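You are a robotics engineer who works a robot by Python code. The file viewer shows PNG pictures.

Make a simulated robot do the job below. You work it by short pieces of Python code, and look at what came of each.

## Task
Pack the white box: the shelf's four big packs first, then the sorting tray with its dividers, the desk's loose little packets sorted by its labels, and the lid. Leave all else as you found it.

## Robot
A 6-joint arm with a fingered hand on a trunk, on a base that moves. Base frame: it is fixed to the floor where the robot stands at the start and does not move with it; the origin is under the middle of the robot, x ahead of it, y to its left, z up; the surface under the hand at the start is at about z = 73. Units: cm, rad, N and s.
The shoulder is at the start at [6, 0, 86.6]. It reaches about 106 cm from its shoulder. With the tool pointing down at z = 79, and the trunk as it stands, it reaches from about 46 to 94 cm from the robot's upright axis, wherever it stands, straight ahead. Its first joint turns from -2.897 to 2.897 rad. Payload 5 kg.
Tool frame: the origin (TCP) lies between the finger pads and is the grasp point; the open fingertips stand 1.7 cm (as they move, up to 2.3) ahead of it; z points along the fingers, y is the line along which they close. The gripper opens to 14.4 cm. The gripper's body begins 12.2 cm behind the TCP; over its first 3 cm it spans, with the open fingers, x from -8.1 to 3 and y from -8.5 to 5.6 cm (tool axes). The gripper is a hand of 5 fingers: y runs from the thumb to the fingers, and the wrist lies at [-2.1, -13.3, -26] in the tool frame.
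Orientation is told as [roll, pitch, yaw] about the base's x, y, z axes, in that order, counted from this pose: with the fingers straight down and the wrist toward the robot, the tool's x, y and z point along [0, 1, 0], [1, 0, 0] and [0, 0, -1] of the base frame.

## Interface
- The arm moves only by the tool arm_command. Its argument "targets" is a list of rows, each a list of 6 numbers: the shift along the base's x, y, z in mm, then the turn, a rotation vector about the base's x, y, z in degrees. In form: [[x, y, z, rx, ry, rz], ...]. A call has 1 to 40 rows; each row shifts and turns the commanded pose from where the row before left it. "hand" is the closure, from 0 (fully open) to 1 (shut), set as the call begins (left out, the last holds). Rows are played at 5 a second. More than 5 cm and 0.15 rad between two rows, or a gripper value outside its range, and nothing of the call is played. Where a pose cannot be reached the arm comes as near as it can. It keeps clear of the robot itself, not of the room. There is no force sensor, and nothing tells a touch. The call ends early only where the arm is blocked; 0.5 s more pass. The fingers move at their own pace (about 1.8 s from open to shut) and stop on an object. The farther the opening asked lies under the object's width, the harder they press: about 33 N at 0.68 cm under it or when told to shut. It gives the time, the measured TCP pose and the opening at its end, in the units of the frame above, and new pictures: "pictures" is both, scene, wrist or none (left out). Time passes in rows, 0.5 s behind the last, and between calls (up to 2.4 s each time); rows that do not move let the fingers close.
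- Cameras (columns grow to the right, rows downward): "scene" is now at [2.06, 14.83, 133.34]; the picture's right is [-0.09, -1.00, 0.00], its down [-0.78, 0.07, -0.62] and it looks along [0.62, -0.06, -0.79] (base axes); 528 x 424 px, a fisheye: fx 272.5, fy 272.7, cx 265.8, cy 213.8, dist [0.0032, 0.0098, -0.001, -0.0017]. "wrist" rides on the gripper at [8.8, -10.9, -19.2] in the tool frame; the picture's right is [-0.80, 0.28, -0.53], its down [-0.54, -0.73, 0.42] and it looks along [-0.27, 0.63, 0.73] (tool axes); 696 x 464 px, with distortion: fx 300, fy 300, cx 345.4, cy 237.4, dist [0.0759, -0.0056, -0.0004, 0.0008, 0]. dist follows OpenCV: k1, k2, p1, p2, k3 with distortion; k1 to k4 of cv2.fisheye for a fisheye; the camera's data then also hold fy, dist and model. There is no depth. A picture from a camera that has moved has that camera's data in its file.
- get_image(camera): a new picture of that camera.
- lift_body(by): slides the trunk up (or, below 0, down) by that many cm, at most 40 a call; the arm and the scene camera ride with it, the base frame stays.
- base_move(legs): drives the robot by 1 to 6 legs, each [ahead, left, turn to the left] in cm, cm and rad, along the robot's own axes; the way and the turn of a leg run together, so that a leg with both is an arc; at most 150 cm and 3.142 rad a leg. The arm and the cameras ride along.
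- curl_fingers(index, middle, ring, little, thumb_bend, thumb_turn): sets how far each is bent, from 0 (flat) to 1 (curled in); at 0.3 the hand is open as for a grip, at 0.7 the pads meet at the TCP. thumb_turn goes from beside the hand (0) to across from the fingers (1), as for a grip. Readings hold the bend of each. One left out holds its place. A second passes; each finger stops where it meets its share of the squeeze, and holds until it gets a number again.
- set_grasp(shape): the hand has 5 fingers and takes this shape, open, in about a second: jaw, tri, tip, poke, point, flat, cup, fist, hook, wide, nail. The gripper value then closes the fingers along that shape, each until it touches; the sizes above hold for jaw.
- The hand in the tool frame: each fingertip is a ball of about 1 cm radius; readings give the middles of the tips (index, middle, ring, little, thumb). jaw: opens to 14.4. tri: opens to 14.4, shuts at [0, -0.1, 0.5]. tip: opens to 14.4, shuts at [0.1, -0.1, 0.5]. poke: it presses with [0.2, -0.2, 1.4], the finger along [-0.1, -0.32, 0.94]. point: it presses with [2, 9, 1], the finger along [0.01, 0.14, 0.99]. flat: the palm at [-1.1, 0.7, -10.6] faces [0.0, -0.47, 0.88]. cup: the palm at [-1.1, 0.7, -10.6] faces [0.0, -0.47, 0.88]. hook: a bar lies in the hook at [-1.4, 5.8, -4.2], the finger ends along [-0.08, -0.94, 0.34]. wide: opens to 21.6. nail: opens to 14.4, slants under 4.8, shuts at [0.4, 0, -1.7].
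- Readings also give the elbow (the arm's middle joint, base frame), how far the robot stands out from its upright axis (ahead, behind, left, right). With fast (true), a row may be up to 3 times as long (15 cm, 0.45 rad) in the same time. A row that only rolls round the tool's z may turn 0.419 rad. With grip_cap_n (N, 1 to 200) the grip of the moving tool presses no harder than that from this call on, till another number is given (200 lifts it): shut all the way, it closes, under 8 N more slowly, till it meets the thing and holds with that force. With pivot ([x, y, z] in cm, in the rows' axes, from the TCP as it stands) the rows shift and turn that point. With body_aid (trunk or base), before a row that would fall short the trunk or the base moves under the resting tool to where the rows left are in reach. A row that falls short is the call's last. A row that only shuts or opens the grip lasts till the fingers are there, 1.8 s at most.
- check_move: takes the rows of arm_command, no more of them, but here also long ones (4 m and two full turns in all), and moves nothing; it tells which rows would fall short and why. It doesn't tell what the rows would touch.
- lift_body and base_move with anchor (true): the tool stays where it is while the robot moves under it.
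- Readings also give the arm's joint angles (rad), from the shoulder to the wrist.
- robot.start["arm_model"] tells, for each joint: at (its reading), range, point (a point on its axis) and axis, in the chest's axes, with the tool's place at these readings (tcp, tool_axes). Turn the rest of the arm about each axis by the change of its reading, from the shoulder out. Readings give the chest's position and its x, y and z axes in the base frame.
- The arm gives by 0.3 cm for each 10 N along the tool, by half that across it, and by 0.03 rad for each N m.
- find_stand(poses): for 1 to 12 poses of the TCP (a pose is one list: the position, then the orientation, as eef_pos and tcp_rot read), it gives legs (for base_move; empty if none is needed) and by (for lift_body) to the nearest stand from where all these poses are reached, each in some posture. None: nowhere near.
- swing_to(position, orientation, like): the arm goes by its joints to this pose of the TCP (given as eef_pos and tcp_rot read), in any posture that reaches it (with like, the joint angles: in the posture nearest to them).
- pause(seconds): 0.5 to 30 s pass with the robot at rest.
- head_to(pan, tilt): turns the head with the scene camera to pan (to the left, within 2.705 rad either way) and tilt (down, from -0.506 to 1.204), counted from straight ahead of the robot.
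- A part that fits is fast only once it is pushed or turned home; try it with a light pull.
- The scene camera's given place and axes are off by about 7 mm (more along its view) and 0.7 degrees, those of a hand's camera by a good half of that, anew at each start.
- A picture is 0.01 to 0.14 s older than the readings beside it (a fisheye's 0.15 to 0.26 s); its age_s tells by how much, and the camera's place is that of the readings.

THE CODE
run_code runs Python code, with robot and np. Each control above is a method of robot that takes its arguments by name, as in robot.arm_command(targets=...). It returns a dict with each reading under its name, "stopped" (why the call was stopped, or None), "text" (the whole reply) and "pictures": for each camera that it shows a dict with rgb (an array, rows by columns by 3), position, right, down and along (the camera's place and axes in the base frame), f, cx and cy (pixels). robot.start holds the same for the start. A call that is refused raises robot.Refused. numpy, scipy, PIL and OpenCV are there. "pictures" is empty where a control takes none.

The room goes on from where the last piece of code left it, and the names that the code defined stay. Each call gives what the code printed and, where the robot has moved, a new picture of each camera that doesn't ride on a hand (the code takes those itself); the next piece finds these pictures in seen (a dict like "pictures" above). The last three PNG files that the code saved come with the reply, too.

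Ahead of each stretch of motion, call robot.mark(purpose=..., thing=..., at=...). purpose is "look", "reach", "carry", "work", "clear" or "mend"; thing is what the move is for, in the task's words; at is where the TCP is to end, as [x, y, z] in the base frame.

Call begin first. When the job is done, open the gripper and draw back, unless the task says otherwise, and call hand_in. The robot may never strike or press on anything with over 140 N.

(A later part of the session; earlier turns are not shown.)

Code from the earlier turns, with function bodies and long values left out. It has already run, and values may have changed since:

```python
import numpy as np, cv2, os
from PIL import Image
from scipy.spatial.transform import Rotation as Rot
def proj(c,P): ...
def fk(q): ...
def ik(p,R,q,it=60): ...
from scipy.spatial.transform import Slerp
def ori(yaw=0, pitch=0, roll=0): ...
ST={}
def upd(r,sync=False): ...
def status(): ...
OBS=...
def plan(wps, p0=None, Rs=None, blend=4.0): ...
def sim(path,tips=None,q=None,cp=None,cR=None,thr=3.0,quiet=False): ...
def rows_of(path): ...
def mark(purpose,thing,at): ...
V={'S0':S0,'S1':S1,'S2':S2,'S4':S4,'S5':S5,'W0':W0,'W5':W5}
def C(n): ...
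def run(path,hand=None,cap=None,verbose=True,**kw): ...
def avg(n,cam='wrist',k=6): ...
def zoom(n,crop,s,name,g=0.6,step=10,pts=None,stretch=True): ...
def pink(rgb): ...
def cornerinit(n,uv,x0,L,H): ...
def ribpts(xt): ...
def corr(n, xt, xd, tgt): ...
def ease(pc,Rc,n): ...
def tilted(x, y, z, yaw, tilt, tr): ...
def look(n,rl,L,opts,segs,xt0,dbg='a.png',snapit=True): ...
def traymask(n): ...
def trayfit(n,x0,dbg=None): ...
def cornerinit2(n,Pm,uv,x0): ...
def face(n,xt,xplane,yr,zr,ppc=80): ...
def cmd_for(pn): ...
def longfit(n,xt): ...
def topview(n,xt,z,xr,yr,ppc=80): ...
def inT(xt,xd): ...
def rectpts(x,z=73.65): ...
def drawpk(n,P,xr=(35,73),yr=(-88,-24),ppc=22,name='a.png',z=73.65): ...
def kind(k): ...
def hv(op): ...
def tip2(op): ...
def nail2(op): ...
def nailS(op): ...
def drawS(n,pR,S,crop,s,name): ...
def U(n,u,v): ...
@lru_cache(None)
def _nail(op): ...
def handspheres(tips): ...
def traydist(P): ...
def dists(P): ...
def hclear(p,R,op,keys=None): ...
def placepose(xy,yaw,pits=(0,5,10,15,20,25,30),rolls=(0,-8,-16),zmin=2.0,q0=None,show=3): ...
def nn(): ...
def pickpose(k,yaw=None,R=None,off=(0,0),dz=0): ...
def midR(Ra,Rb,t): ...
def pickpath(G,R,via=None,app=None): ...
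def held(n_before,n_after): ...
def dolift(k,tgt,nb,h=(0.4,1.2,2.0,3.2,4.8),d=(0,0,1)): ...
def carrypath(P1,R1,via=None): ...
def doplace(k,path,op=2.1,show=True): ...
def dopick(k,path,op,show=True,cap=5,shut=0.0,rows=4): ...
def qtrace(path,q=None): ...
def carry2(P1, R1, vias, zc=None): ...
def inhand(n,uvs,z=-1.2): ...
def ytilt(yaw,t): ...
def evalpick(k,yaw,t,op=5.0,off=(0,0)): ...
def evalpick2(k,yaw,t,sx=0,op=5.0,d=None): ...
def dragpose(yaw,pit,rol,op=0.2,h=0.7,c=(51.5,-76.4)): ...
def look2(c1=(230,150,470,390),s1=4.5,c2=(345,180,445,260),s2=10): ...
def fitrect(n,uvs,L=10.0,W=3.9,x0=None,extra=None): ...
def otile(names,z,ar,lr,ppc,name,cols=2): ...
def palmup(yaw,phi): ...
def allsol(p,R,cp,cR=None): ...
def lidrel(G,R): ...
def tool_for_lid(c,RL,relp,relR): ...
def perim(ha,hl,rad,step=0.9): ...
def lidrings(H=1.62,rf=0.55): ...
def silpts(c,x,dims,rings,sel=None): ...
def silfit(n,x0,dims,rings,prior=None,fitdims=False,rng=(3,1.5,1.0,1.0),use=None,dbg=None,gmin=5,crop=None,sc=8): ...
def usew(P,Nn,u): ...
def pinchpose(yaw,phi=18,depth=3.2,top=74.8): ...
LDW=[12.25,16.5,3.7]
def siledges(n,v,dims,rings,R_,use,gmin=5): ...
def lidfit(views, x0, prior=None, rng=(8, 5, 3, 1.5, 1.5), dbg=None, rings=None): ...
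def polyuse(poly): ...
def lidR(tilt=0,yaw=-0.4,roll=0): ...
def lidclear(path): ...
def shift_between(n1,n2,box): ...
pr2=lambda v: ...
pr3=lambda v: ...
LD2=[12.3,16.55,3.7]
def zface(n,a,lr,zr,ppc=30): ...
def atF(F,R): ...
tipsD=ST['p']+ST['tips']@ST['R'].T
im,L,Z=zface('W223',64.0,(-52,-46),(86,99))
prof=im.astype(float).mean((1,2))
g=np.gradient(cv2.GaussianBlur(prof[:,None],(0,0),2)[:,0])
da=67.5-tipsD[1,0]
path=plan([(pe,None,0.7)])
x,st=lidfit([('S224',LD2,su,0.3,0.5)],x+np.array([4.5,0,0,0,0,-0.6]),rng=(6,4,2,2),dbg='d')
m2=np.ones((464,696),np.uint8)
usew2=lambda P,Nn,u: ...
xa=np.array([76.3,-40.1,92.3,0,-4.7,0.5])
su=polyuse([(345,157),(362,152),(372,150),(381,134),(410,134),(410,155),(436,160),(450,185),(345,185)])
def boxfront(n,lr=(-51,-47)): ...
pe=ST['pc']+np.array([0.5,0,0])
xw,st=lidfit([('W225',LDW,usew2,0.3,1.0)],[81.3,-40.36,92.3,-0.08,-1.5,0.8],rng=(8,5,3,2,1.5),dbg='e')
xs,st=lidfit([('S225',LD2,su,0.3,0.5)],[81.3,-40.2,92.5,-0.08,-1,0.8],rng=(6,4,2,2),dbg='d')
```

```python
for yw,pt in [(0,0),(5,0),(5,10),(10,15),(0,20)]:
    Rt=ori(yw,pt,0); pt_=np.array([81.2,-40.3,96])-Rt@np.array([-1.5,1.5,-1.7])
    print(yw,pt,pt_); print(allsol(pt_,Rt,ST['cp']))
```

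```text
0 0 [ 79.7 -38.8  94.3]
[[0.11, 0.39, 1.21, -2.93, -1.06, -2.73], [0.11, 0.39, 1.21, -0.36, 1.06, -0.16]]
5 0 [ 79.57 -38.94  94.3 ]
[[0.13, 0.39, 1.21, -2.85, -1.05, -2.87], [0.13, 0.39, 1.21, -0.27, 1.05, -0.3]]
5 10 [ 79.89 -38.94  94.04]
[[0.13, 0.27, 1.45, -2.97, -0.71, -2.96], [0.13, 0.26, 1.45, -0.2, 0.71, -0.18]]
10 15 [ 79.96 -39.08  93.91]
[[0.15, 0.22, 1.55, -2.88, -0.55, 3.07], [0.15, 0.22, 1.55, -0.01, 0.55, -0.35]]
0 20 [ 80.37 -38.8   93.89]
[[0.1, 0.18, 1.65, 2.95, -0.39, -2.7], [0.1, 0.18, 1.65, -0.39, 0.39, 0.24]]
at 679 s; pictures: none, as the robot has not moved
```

```python
OBS['lid']=((68.8,93.6),(-56.9,-23.7),(90.0,92.0))
Rt=ori(3,4,0); KN=np.array([-1.3,1.5,-1.7]); ph=np.array([81.2,-40.3,97.6])-Rt@KN; print(ph)
p0=ST['pc'].copy(); R0_=ST['Rc'].copy()
qa=ST['q'].copy(); qb=np.array([0.12,0.3,0,1.3,-0.27,0.95,-0.2])
for _ in range(4): qb,e=ik(ST['cR'].T@(ph-ST['cp']),ST['cR'].T@Rt,qb)
print(qb,e)
def fkD(q): p,R,_,_=fk(q); return ST['cp']+ST['cR']@p, ST['cR']@R
for s in np.linspace(0,1,9):
    p,R=fkD(qa+(qb-qa)*s); print(round(s,2),p.round(1),R[:,2].round(2),round(Rot.from_matrix(R@R0_.T).magnitude(),2), round(hclear(p,R,ST['tips'],['lid'])['lid'],1))
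# slerp alternative
for s in np.linspace(0,1,9):
    R=Slerp([0,1],Rot.from_matrix([R0_,Rt]))(s).as_matrix(); print(R[:,2].round(2),R[:,1].round(2))
```

```text
[ 79.76 -39.08  95.79]
[ 0.13  0.34  0.    1.27 -0.29  0.96 -0.21] 8.641700847611607e-05
0.0 [ 66.6 -40.4  94. ] [ 0.94 -0.31  0.17] 0.0 -0.3
0.12 [ 67.8 -43.6  93.9] [ 0.83 -0.55  0.08] 0.38 -1.8
0.25 [ 68.7 -45.7  93.2] [ 0.68 -0.73 -0.07] 0.75 -2.0
0.38 [ 69.5 -46.6  92.3] [ 0.51 -0.82 -0.26] 1.12 -2.0
0.5 [ 70.5 -46.4  91.5] [ 0.34 -0.81 -0.48] 1.49 -2.1
0.62 [ 72.1 -45.2  91.2] [ 0.2  -0.71 -0.68] 1.86 -2.0
0.75 [ 74.1 -43.4  91.7] [ 0.1  -0.52 -0.85] 2.22 -2.0
0.88 [ 76.7 -41.2  93.2] [ 0.06 -0.27 -0.96] 2.57 -0.7
1.0 [ 79.8 -39.1  95.8] [ 0.07  0.   -1.  ] 2.91 2.1
[ 0.94 -0.3   0.17] [ 0.17 -0.05 -0.98]
[ 0.84 -0.54  0.09] [ 0.22  0.18 -0.96]
[ 0.7  -0.72 -0.07] [ 0.32  0.39 -0.87]
[ 0.53 -0.81 -0.26] [ 0.45  0.53 -0.72]
[ 0.37 -0.8  -0.48] [ 0.6   0.59 -0.53]
[ 0.22 -0.7  -0.68] [ 0.75  0.57 -0.34]
[ 0.11 -0.51 -0.85] [ 0.87  0.46 -0.16]
[ 0.06 -0.27 -0.96] [ 0.96  0.28 -0.02]
[ 0.07  0.   -1.  ] [1.   0.05 0.07]
at 679 s; pictures: none, as the robot has not moved
```

```python
sl=Slerp([0,1],Rot.from_matrix([R0_,Rt])); Rs_=lambda s: sl(s).as_matrix()
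wps=[(p0+np.array([-1.8,0,0.3]),None,1.5),((64.5,-42.0,98.0),Rs_(0.17),4),((68.5,-43.5,101.5),Rs_(0.45),4.5),((75.5,-42,101.5),Rs_(0.78),4.5),(ph+np.array([0,0,1.2]),Rt,4.5)]
path=plan(wps)
sim(path,thr=4)
print([round(hclear(p,R,ST['tips'],['lid'])['lid'],1) for p,R in path])
print(robot.check_move(targets=rows_of(path))['text'][:300])
```

```text
rows 25 ikerr 0.00 qend [ 0.13  0.34  1.24 -0.3   0.99 -0.22] margin [2.55 1.31 0.29 1.15 1.65 1.57] maxdq 0.11 min|q6| 0.81
   close: [((0.1, 0), ('lid', 'tip1')), ((0.7, 0), ('tray', 'tip1')), ((0.8, 0), ('box', 'tip1')), ((1.0, 0), ('lid', 'f1')), ((1.0, 0), ('lid', 'tip0')), ((1.6, 0), ('box', 'tip0')), ((1.6, 0), ('tray', 'f1')), ((1.6, 0), ('tray', 'tip0')), ((1.8, 0), ('box', 'f1')), ((1.9, 0), ('lid', 'f0'))]
[0.1, 1.0, 1.5, 1.8, 2.4, 2.8, 2.8, 2.6, 2.7, 2.9, 3.8, 4.9, 5.5, 5.7, 6.0, 6.2, 6.5, 6.7, 6.9, 6.6, 5.9, 5.2, 4.4, 3.6, 3.3]
every row is in reach
fingertips at the last pose, as now bent (base frame): [[90.2, -12.7, 96.7], [91.0, -15.1, 96.7], [87.2, -18.8, 104.8], [87.6, -20.4, 105.7], [84.4, -16.1, 96.3]]
at 679 s; pictures: scene
```

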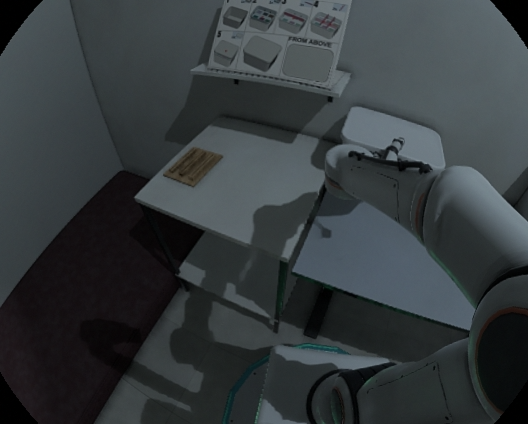

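```python
mark('reach','the lid',ph+np.array([0,0,-5.7]))
run(path)
r=robot.set_grasp(shape='fist'); upd(r); status(); print(r['text'])
avg('S226','scene',6); avg('W226','wrist',4)
Image.fromarray(cv2.resize(((V['W226']['rgb']/255.)**0.7*255).astype(np.uint8),None,fx=2,fy=2,interpolation=cv2.INTER_CUBIC)).save('w.png')
zoom('S226',(290,50,490,240),6,'s.png')
```

```text
t 684.4 stopped None | cmd [ 79.76 -39.08  96.99] meas-cmd [ 0.02 -0.06 -0.1 ] fk-cmd [-0.1  -0.1   0.07] rot err deg [ 0.09  0.05 -0.15]
  open 4.66 tri bend [0.57, 0.57, 0.95, 0.96, 0.57, 1.0] tips [[1.35, 3.33, 0.48], [-1.27, 3.27, 0.52], [-3.48, -1.03, -7.88], [-5.05, -1.09, -8.79], [-0.03, -3.41, 0.43]]
  q [0.127, 0.333, 0.0, 1.244, -0.295, 0.99, -0.218] chest [  2.67 -48.03  86.3 ] head 0.498
t 686.0 stopped None | cmd [ 79.76 -39.08  96.99] meas-cmd [ 0.01 -0.08 -0.05] fk-cmd [-0.07 -0.12  0.09] rot err deg [ 0.1  -0.07 -0.26]
  open 0.02 fist bend [0.95, 0.97, 0.97, 0.96, 0.0, 0.36] tips [[0.89, -0.52, -7.26], [-1.43, -1.07, -7.52], [-3.68, -1.45, -8.13], [-5.3, -1.53, -8.83], [4.47, 4.37, -2.94]]
  q [0.127, 0.332, 0.0, 1.246, -0.295, 0.986, -0.215] chest [  2.67 -48.03  86.3 ] head 0.498
clock: 686.0
eef_pos: [87.58, -15.05, 96.94]
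tcp_rot: [-0.002, -0.071, 0.334]
opening: 0.02
shape: fist
bend: [0.95, 0.97, 0.97, 0.96, 0.0, 0.36]
fingertips: [[0.89, -0.52, -7.26], [-1.43, -1.07, -7.52], [-3.68, -1.45, -8.13], [-5.3, -1.53, -8.83], [4.47, 4.37, -2.94]]
joint angles: [0.127, 0.332, 0.0, 1.246, -0.295, 0.986, -0.215]
elbow: [35.7, -37.27, 118.49]
trunk travel left (down, up): [-27.2, 31.8]
robot x, y, heading: [15.9, -45.41, 0.498]
stands out: [83.9, 31.9, 31.9, 31.9]
chest position: [16.12, -45.32, 86.3]
chest axes: [[0.8787, 0.4773, -0.0012], [-0.4773, 0.8787, -0.0002], [0.001, 0.0008, 1.0]]
head pan, tilt: [0.202, 0.85]
at 686 s; pictures: scene, w.png, s.png
```

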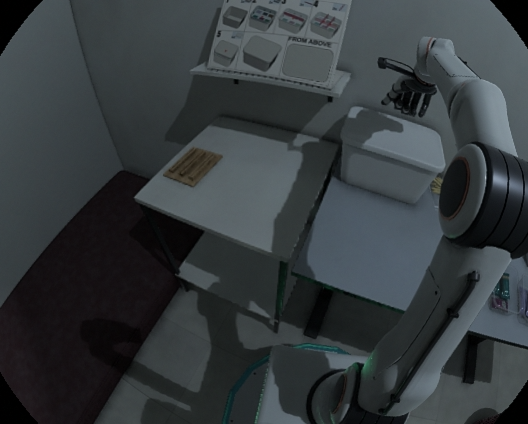

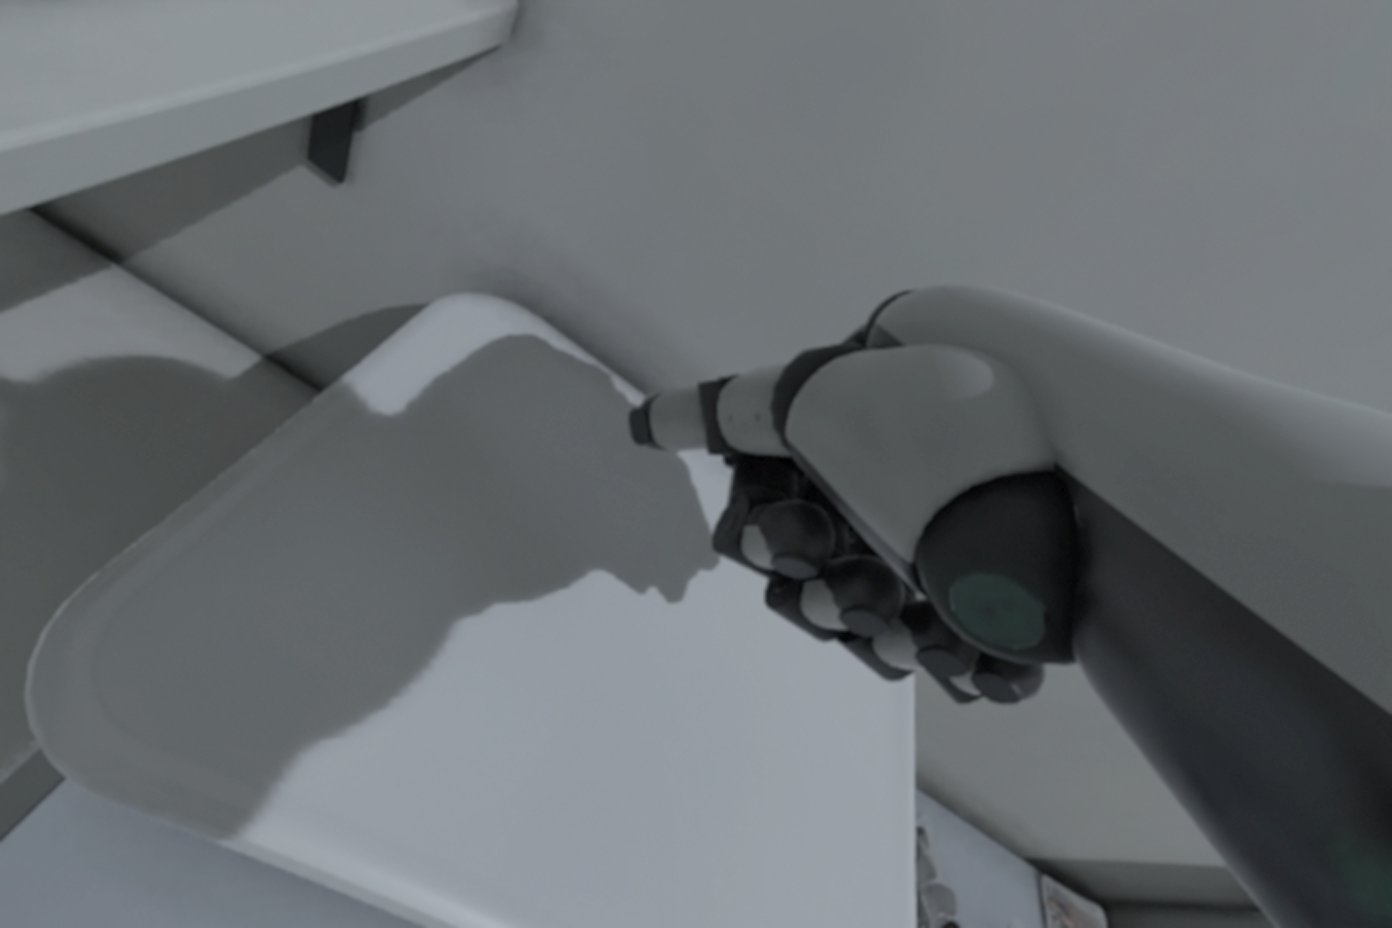

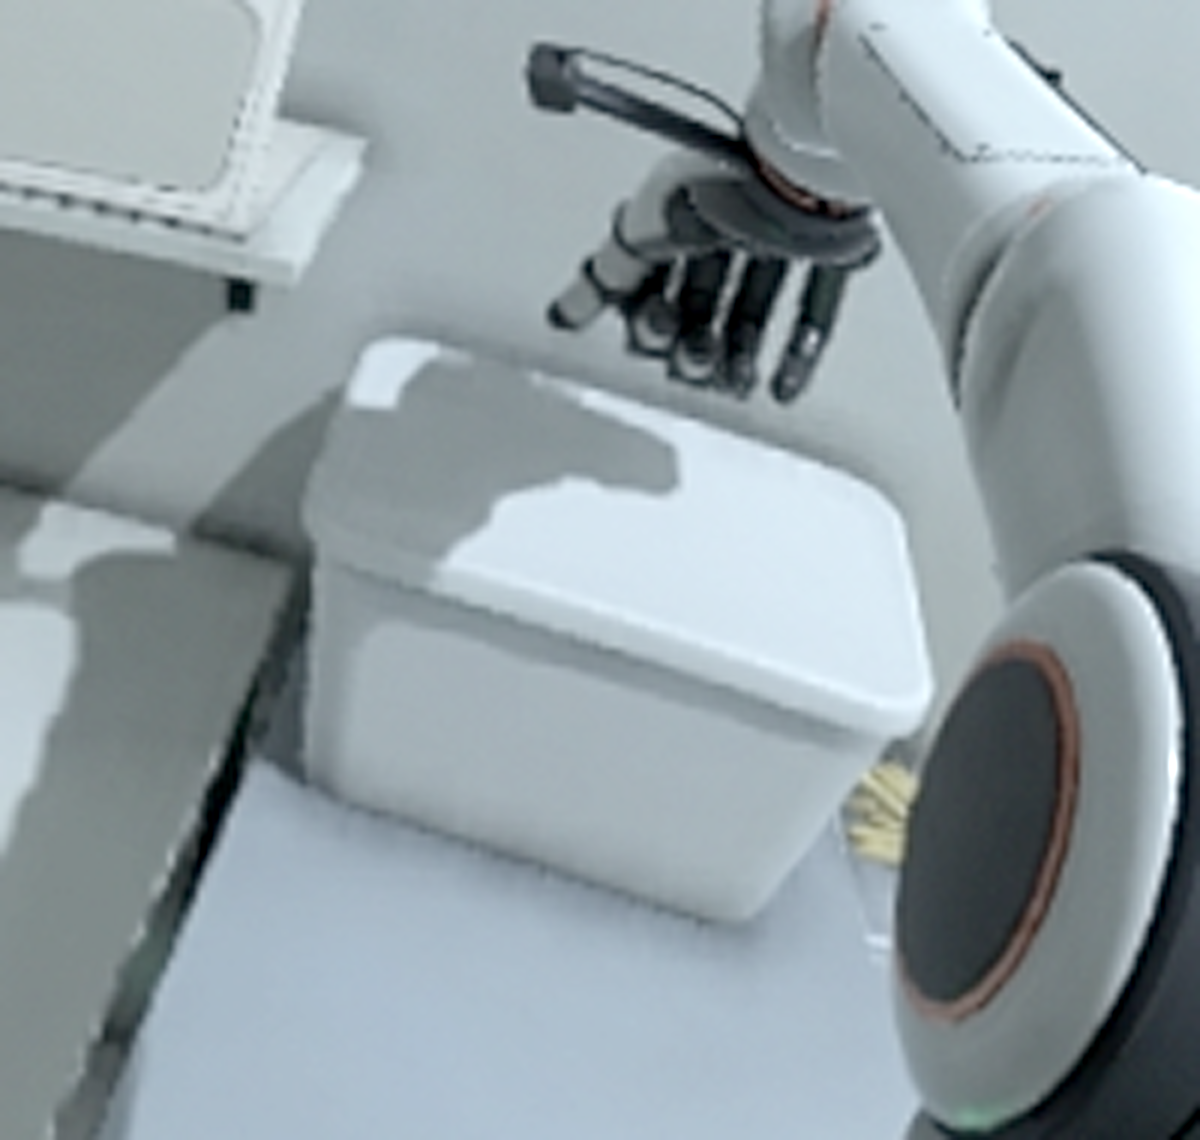

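```python
su3=polyuse([(436,140),(470,130),(470,220),(438,220),(446,170)])
xs0,st=lidfit([('S226',LD2,su3,0.3,0.5)],[81.3,-40.25,92.3,0,0,0],rng=(5,3,2,2),dbg='d'); print(xs0,st)
pp=ST['pc'].copy()
def atz(z): return np.array([pp[0],pp[1],z])
mark('work','the lid',atz(88.8))
path=plan([(atz(90.8),None,2.2),(atz(89.2),None,0.4)])
sim(path,thr=1.0)
run(path)
print(ST['r']['bend'],ST['p'],ST['pf'])
avg('S227','scene',6); avg('W227','wrist',4)
Image.fromarray(cv2.resize(((V['W227']['rgb']/255.)**0.7*255).astype(np.uint8),None,fx=2,fy=2,interpolation=cv2.INTER_CUBIC)).save('w.png')
zoom('S227',(290,50,490,240),6,'s.png')
```

```text
[ 81.56 -40.2   92.08  -0.29   0.62  -0.37] [('S226', 93, 93, 0.1)]
rows 9 ikerr 0.00 qend [ 0.13  0.34  1.43 -0.24  0.77 -0.14] margin [2.74 1.72 1.14 2.57 1.88 2.79] maxdq 0.06 min|q6| 0.77
   close: [((-0.6, 8), ('lid', 'tip4')), ((-0.0, 8), ('lid', 'f0')), ((-0.0, 8), ('lid', 'f1')), ((0.4, 8), ('lid', 'f2')), ((0.4, 8), ('lid', 'th'))]
t 688.3 stopped None | cmd [ 79.76 -39.08  89.2 ] meas-cmd [ 0.01 -0.    0.68] fk-cmd [-0.11 -0.14  0.64] rot err deg [ 0.7  -0.61  0.01]
  open 0.02 fist bend [1.0, 1.0, 1.0, 1.0, 0.86, 0.84] tips [[0.76, -0.7, -8.18], [-1.42, -0.97, -8.19], [-3.5, -1.28, -8.84], [-5.27, -1.42, -9.48], [2.87, 2.6, -2.96]]
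  q [0.131, 0.33, 0.0, 1.429, -0.222, 0.763, -0.154] chest [  2.56 -48.05  86.3 ] head 0.498
[1.0, 1.0, 1.0, 1.0, 0.86, 0.84] [ 79.77 -39.08  89.88] [ 79.65 -39.22  89.84]
at 688 s; pictures: scene, dS.png, w.png, s.png
```

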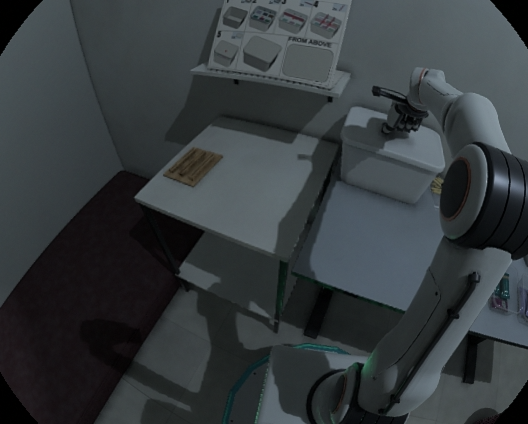

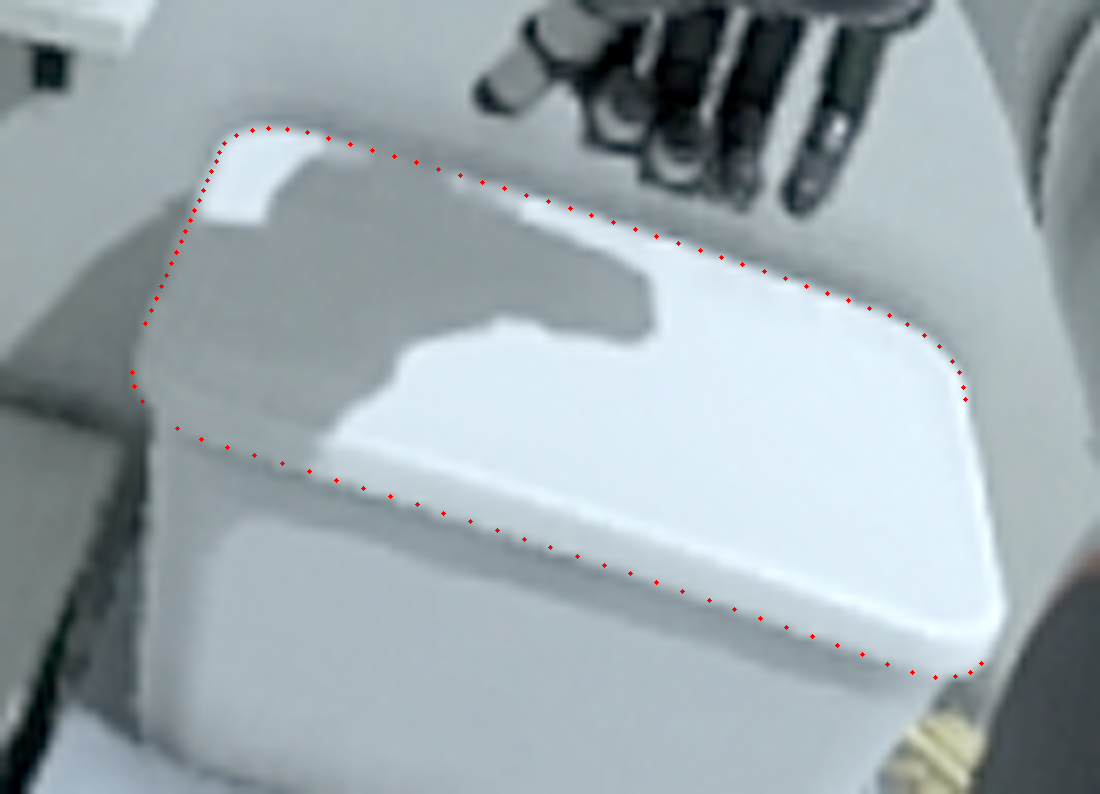

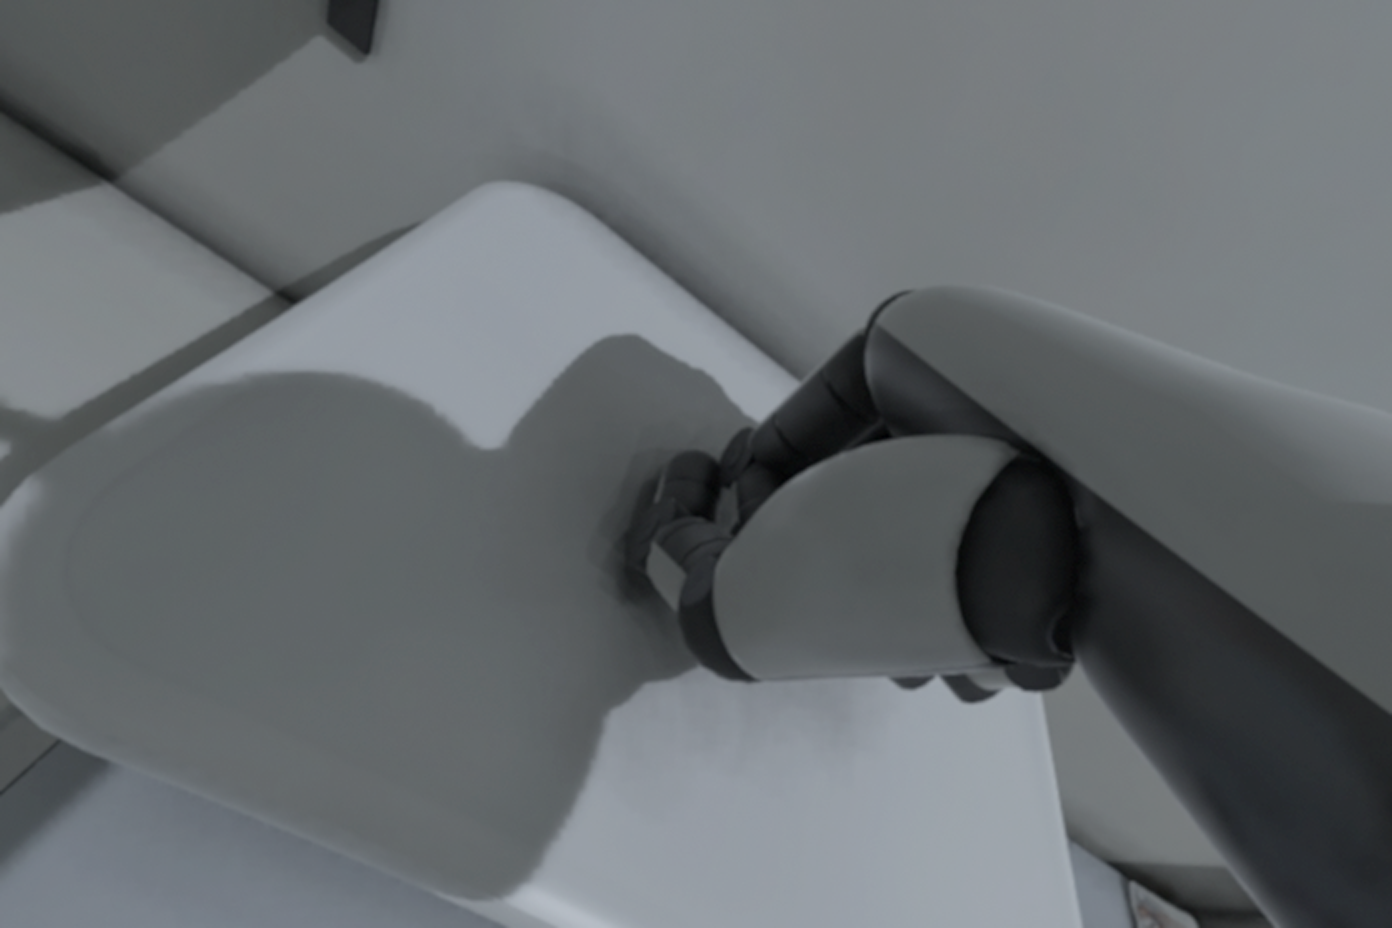

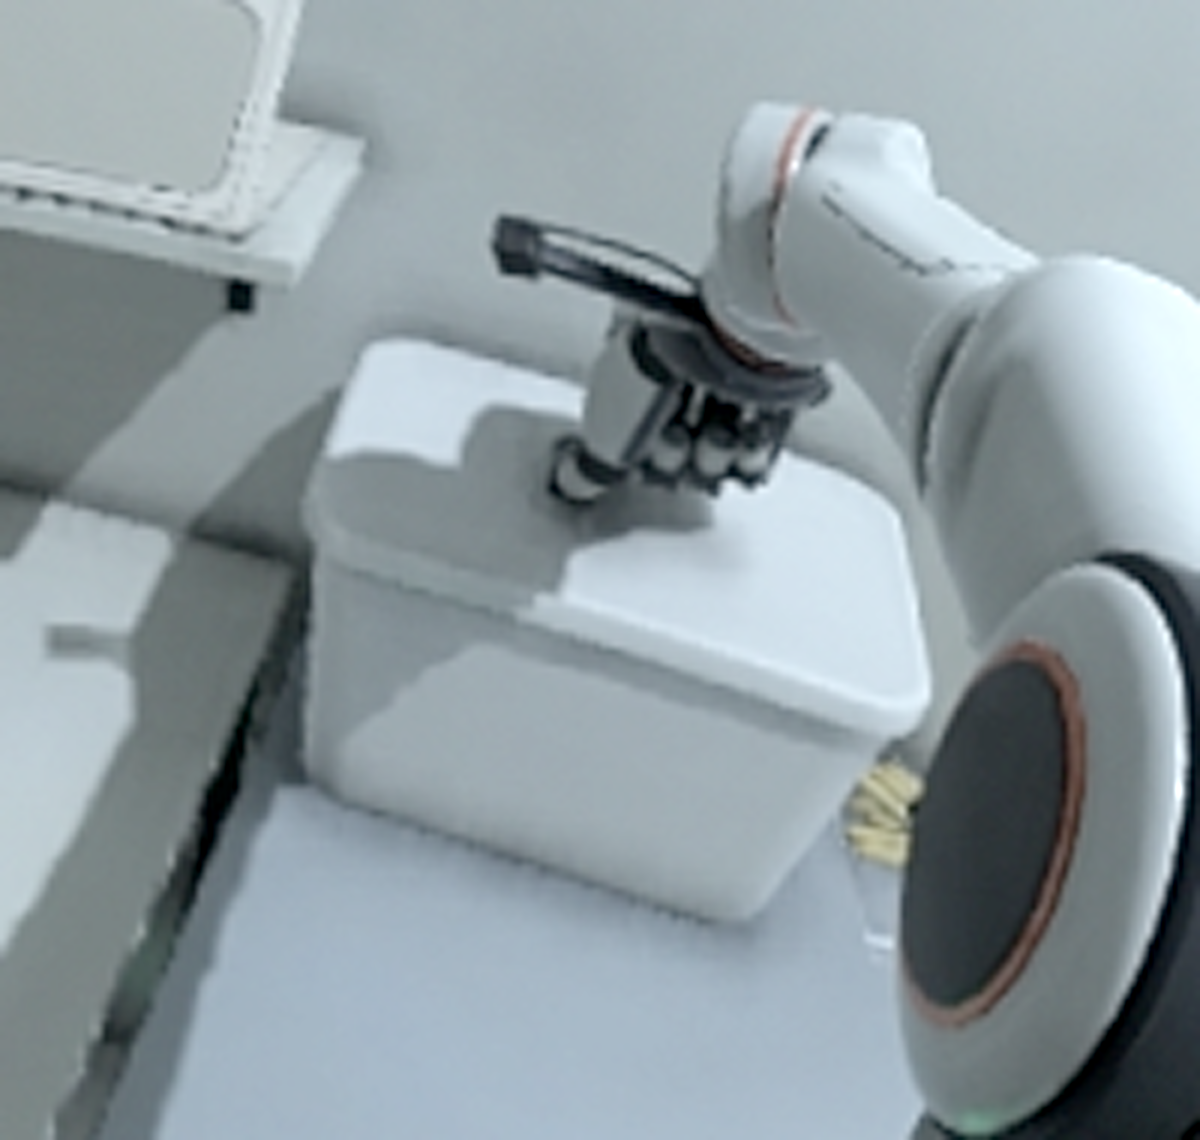

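```python
su4=polyuse([(380,100),(430,100),(470,130),(470,220),(446,220),(446,150),(430,140),(380,140)])
su5=polyuse([(380,100),(430,100),(430,140),(380,140)])
for n in ['S226','S227']:
    print(n,lidfit([(n,LD2,su5,0.3,0.5)],xs0,rng=(3,2,2)))
run(plan([(atz(88.4),None,0.3)]))
print(ST['r']['bend'],ST['p'],ST['pf'])
avg('S228','scene',6); avg('W228','wrist',4)
print(lidfit([('S228',LD2,su5,0.3,0.5)],xs0,rng=(3,2,2),dbg='d'))
Image.fromarray(cv2.resize(((V['W228']['rgb']/255.)**0.7*255).astype(np.uint8),None,fx=2,fy=2,interpolation=cv2.INTER_CUBIC)).save('w.png')
```

```text
S226 (array([ 81.3 , -40.22,  92.21,  -0.27,   0.82,  -0.23]), [('S226', 90, 90, 0.11)])
S227 (array([ 81.42, -40.23,  92.14,  -0.26,   0.84,  -0.1 ]), [('S227', 90, 90, 0.09)])
t 689.5 stopped None | cmd [ 79.76 -39.08  88.4 ] meas-cmd [-0.02 -0.05  1.32] fk-cmd [-0.04 -0.08  1.54] rot err deg [ 1.07 -1.17  0.04]
  open 0.02 fist bend [1.0, 1.0, 1.0, 1.0, 0.86, 0.85] tips [[0.76, -0.7, -8.18], [-1.42, -0.97, -8.19], [-3.5, -1.28, -8.84], [-5.27, -1.42, -9.48], [2.67, 2.73, -2.88]]
  q [0.133, 0.326, 0.0, 1.438, -0.206, 0.744, -0.154] chest [  2.5  -48.05  86.31] head 0.498
[1.0, 1.0, 1.0, 1.0, 0.86, 0.85] [ 79.73 -39.13  89.72] [ 79.72 -39.16  89.94]
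(array([ 81.47, -40.26,  92.12,  -0.21,   0.87,  -0.05]), [('S228', 90, 90, 0.08)])
at 690 s; pictures: scene, dS.png, w.png
```

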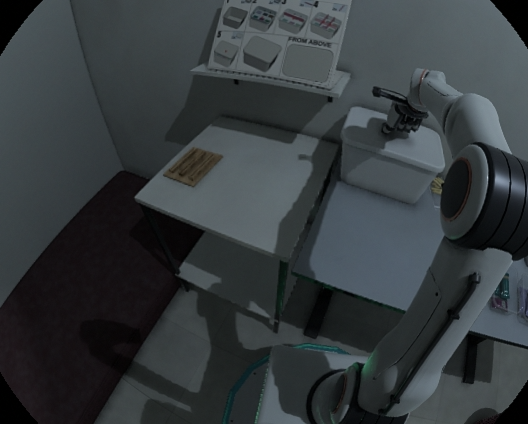

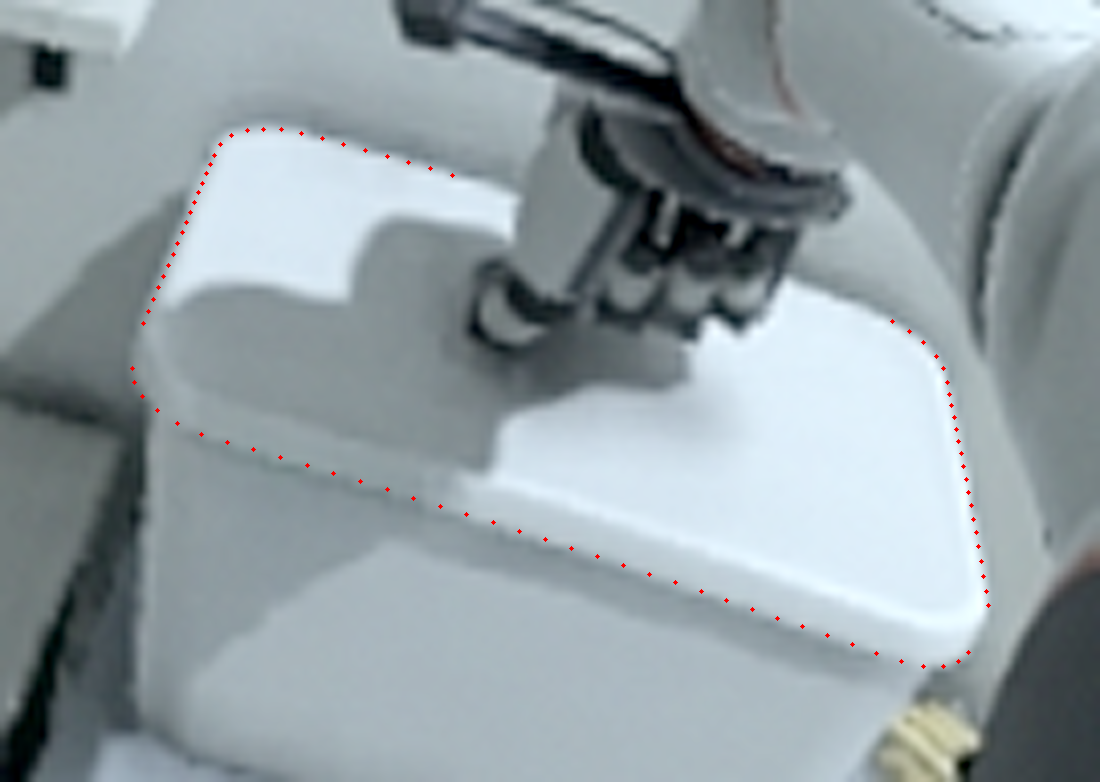

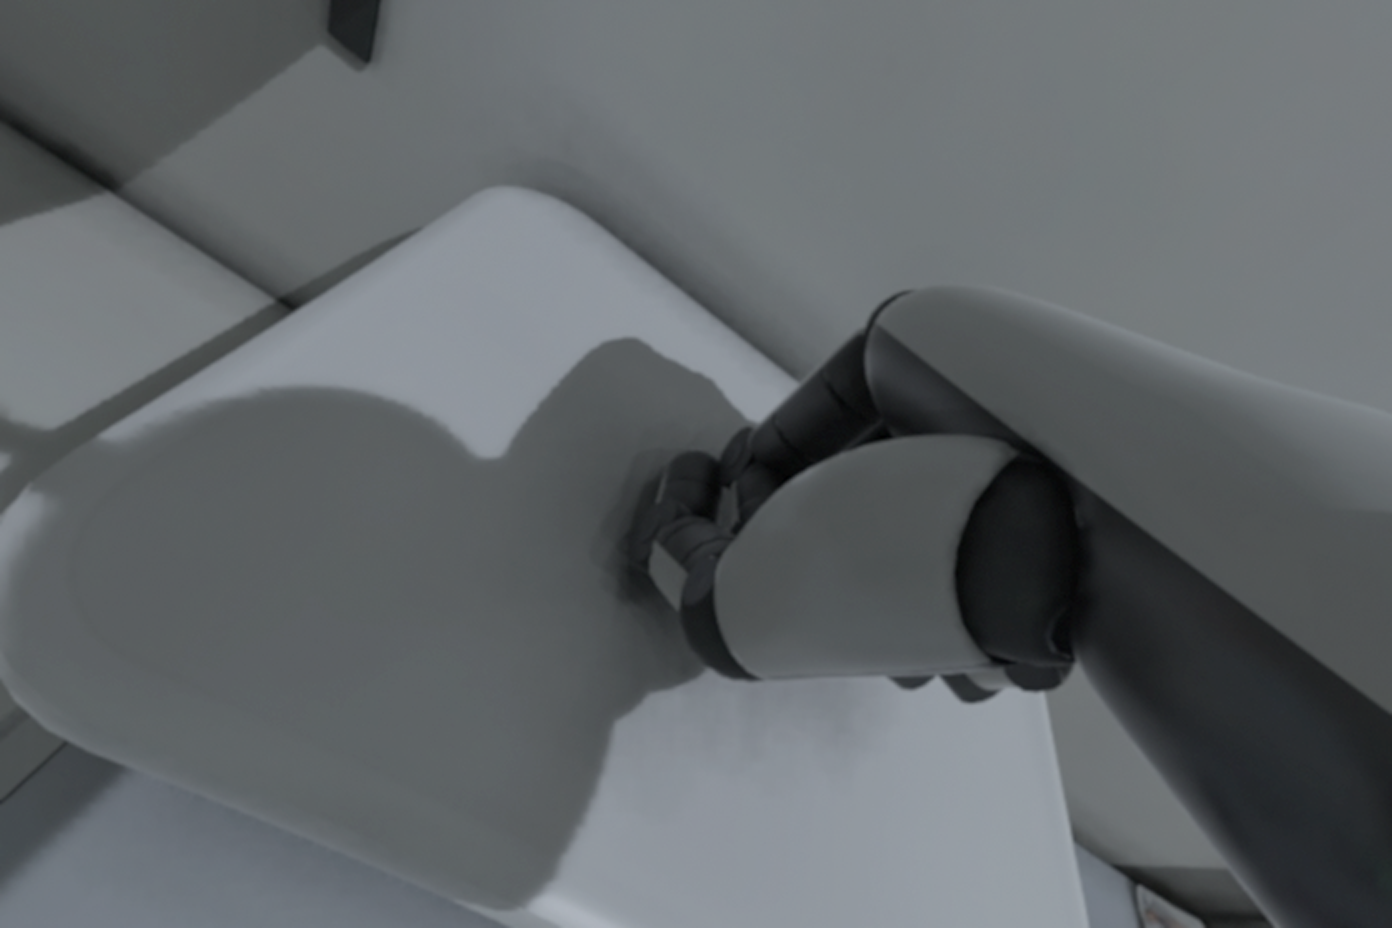

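```python
Rf_=ori(0,10,0); pf_=np.array([57,-47,102.])
path=plan([(atz(90.6),None,1.2),((78.5,-39.4,96.5),None,3.5),(pf_,Rf_,4.5)])
sim(path,thr=3)
print(robot.check_move(targets=rows_of(path))['text'][:120])
mark('clear','the lid',pf_)
run(path)
r=robot.set_grasp(shape='jaw'); upd(r); status()
avg('S229','scene',8); avg('W229','wrist',4)
allu=lambda P,Nn,u: np.ones(len(u),bool)
print(lidfit([('S229',LD2,allu,0.3,0.5)],xs0,rng=(3,2,2),dbg='d'))
Image.fromarray(cv2.resize(((V['W229']['rgb']/255.)**0.7*255).astype(np.uint8),None,fx=2,fy=2,interpolation=cv2.INTER_CUBIC)).save('w.png')
Image.fromarray(cv2.resize(((V['S229']['rgb']/255.)**0.6*255).astype(np.uint8),None,fx=2.5,fy=2.5,interpolation=cv2.INTER_CUBIC)).save('s.png')
```

```text
rows 11 ikerr 0.00 qend [ 0.29 -0.39  1.94 -0.16  0.9  -0.34] margin [2.58 1.08 0.63 2.59 1.94 2.66] maxdq 0.13 min|q6| 0.74
   close: [((-1.2, 0), ('lid', 'tip4')), ((-0.5, 0), ('lid', 'f0')), ((-0.4, 0), ('lid', 'f1')), ((-0.2, 0), ('lid', 'th')), ((0.0, 0), ('lid', 'f2')), ((0.1, 0), ('div', 'tip4')), ((0.8, 0), ('div', 'f0')), ((0.9, 0), ('div', 'f1')), ((1.0, 0), ('div', 'th')), ((1.2, 0), ('div', 'f2'))]
every row is in reach
fingertips at the last pose, as now bent (base frame): [[65.7, -28.9, 109.9], [66.0, -31.1, 109.9]
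t 693.0 stopped None | cmd [ 57. -47. 102.] meas-cmd [ 0.06  0.03 -0.06] fk-cmd [-0.1  -0.04  0.02] rot err deg [-0.11  0.15 -0.03]
  open 0.02 fist bend [1.0, 1.0, 1.0, 1.0, 0.85, 0.85] tips [[0.76, -0.7, -8.18], [-1.42, -0.97, -8.19], [-3.5, -1.28, -8.84], [-5.27, -1.42, -9.48], [2.76, 2.43, -2.7]]
  q [0.288, -0.393, 0.0, 1.941, -0.159, 0.906, -0.347] chest [  2.55 -48.05  86.29] head 0.498
t 693.9 stopped None | cmd [ 57. -47. 102.] meas-cmd [ 0.03  0.03 -0.03] fk-cmd [-0.1  -0.08  0.02] rot err deg [ 0.   -0.03  0.22]
  open 13.19 jaw bend [0.32, 0.37, 0.34, 0.42, 0.33, 0.97] tips [[0.88, 7.58, 0.66], [-1.59, 7.01, 0.51], [-3.92, 7.59, 0.15], [-6.17, 6.48, -1.96], [0.18, -7.93, 0.35]]
  q [0.29, -0.393, 0.0, 1.941, -0.155, 0.906, -0.353] chest [  2.55 -48.05  86.29] head 0.498
(array([ 81.5 , -40.27,  92.15,  -0.1 ,   0.84,   0.32]), [('S229', 84, 84, 0.08)])
at 696 s; pictures: scene, dS.png, w.png, s.png
```

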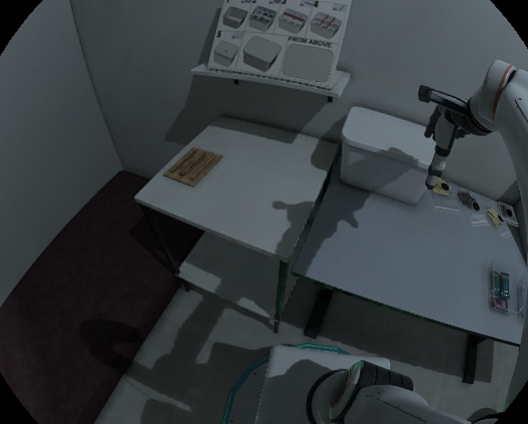

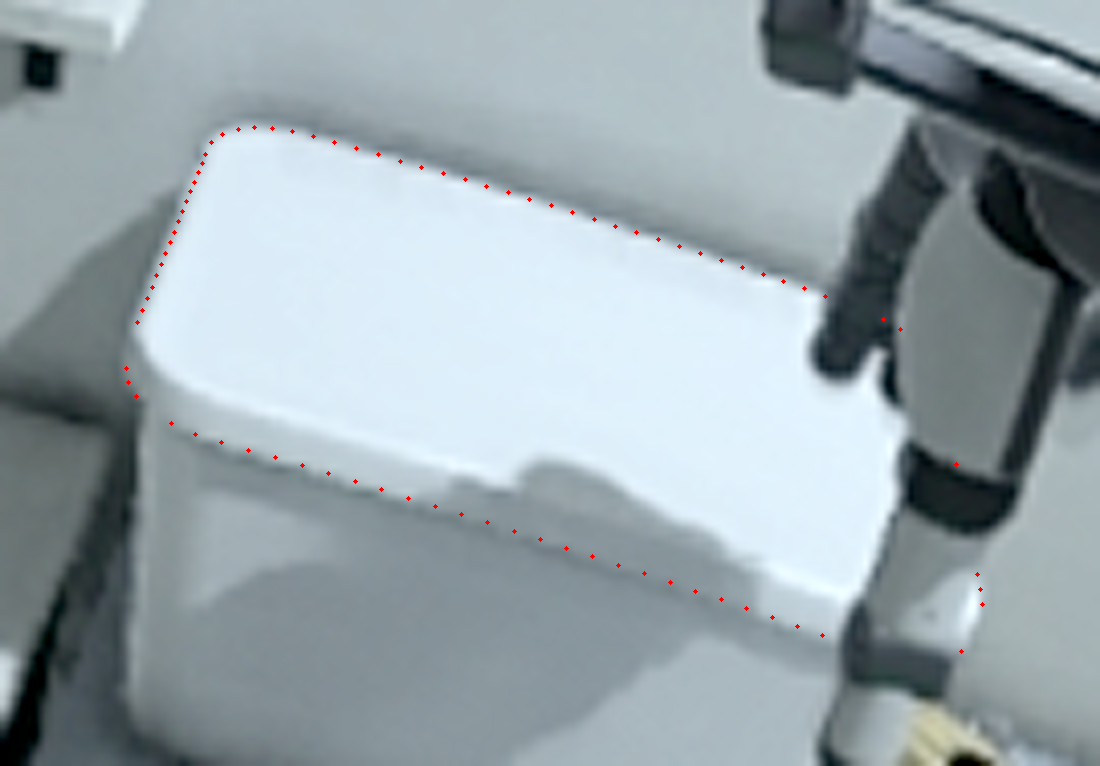

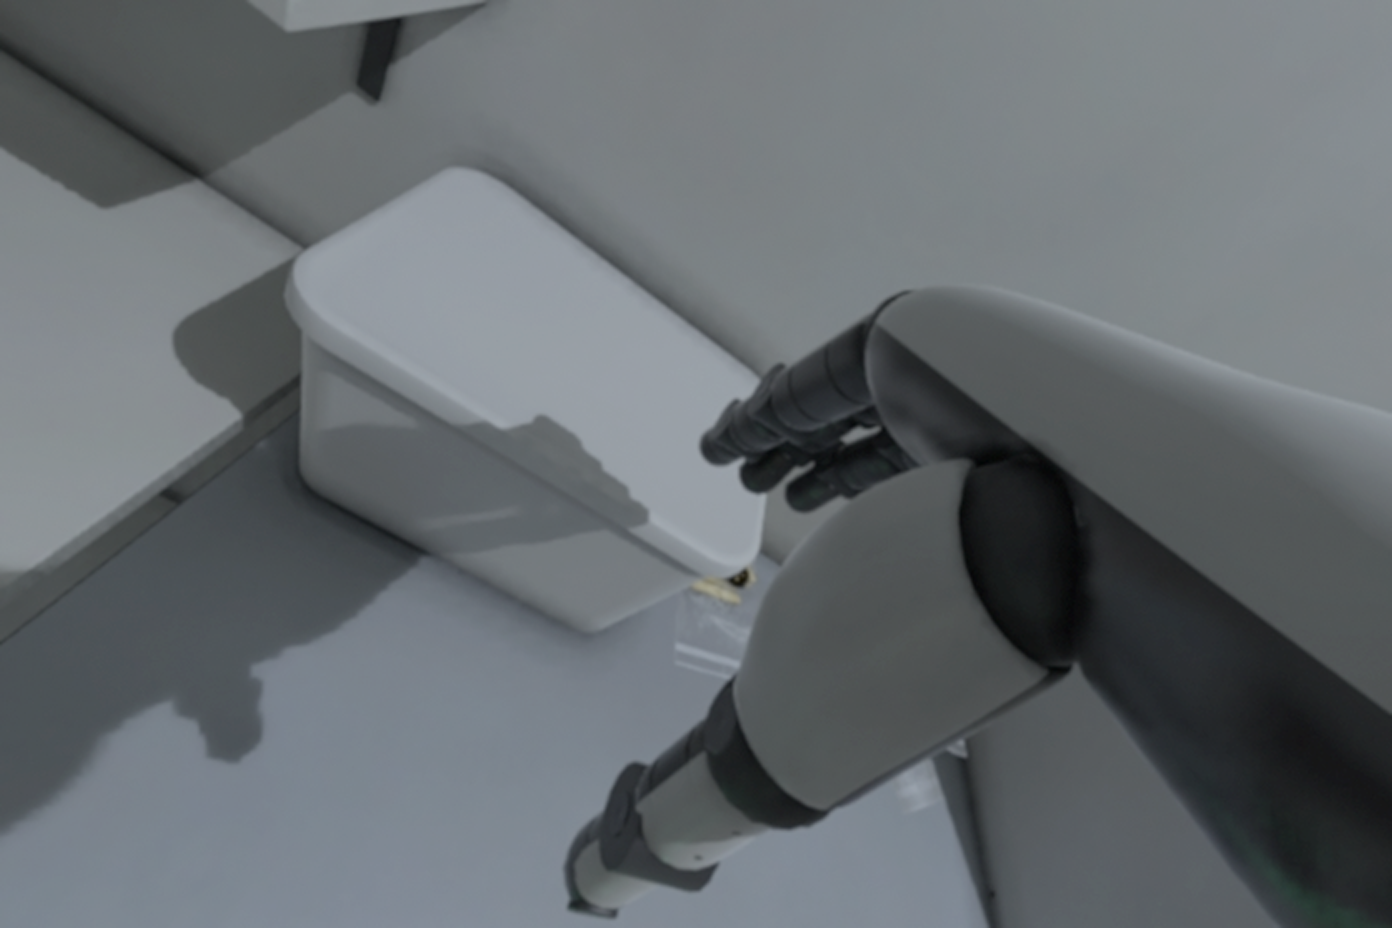

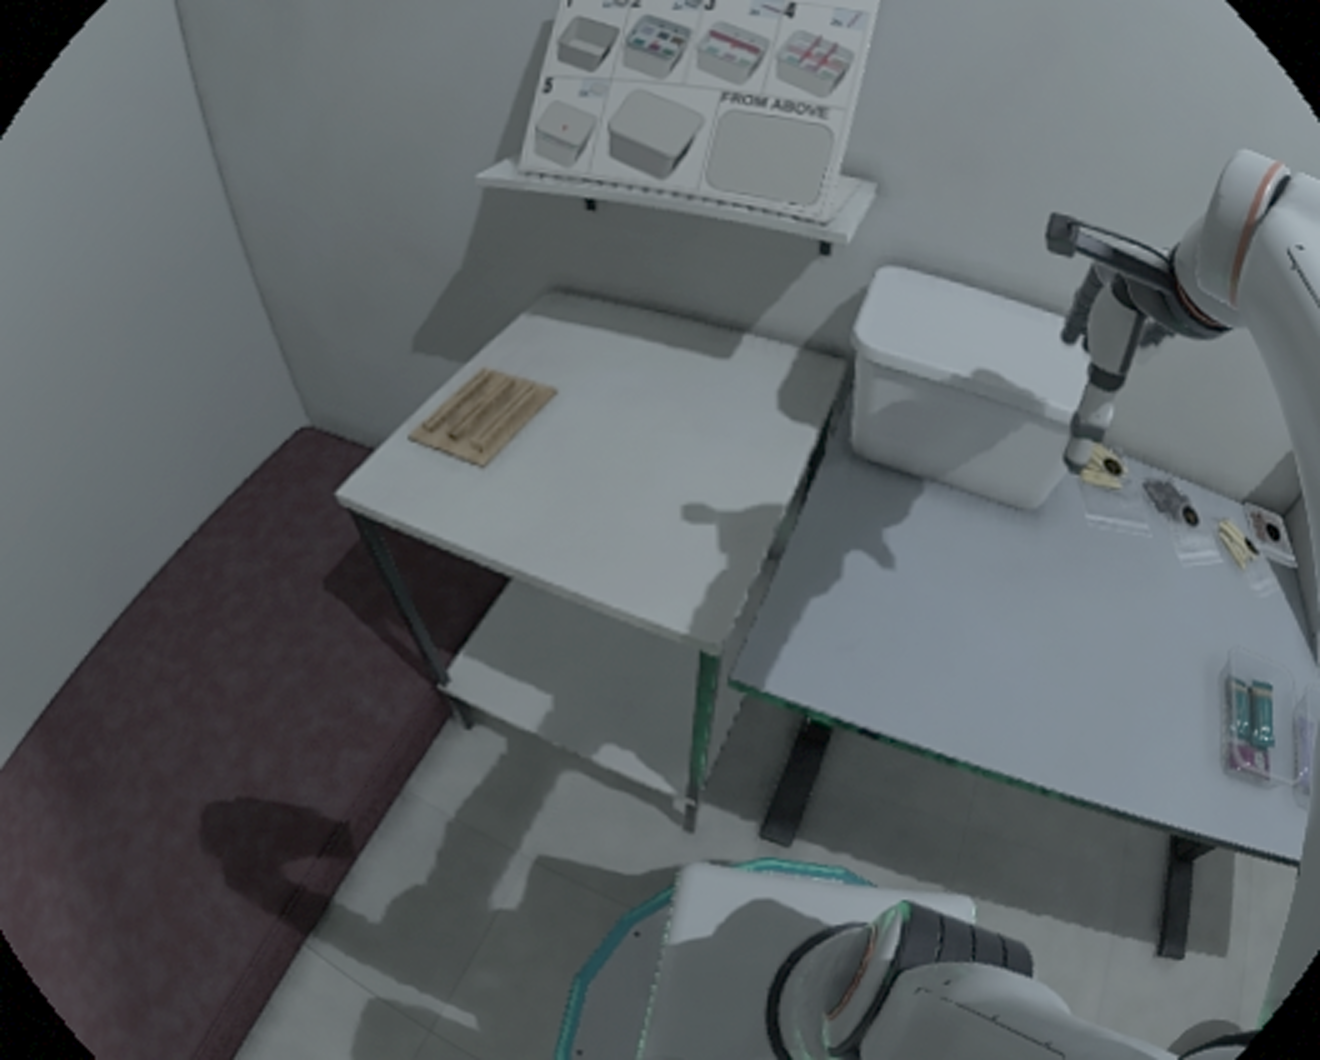

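```python
m3=np.ones((464,696),np.uint8)
cv2.fillPoly(m3,[np.array([(342,215),(378,175),(440,135),(696,135),(696,464),(275,464),(350,340),(385,280),(390,250),(365,252)],np.int32)],0)
u3=lambda P,Nn,u: m3[np.clip(u[:,1],0,463).astype(int),np.clip(u[:,0],0,695).astype(int)]>0
print(lidfit([('W229',LDW,u3,0.3,1.0)],[81.2,-40.25,91.9,0,0,-0.3],rng=(6,4,2,1.5),dbg='e'))
m4=np.ones((464,696),np.uint8)
cv2.fillPoly(m4,[np.array([(308,195),(440,135),(696,135),(696,464),(620,464),(530,358),(440,345),(350,280),(350,232),(308,228)],np.int32)],0)
u4=lambda P,Nn,u: m4[np.clip(u[:,1],0,463).astype(int),np.clip(u[:,0],0,695).astype(int)]>0
print(lidfit([('W226',LDW,u4,0.3,1.0)],[81.2,-40.25,91.9,0,0,-0.3],rng=(8,4,2,1.5)))
r=robot.get_image(camera='scene'); print(r.get('opening'), r.get('clock'))
```

```text
(array([ 81.42, -40.04,  92.1 ,   0.07,   0.77,   0.86]), [('W229', 81, 87, 0.08)])
(array([ 81.43, -40.07,  92.09,  -0.62,   0.41,   0.49]), [('W226', 41, 48, 0.16)])
None None
at 698 s; pictures: eW.png
```

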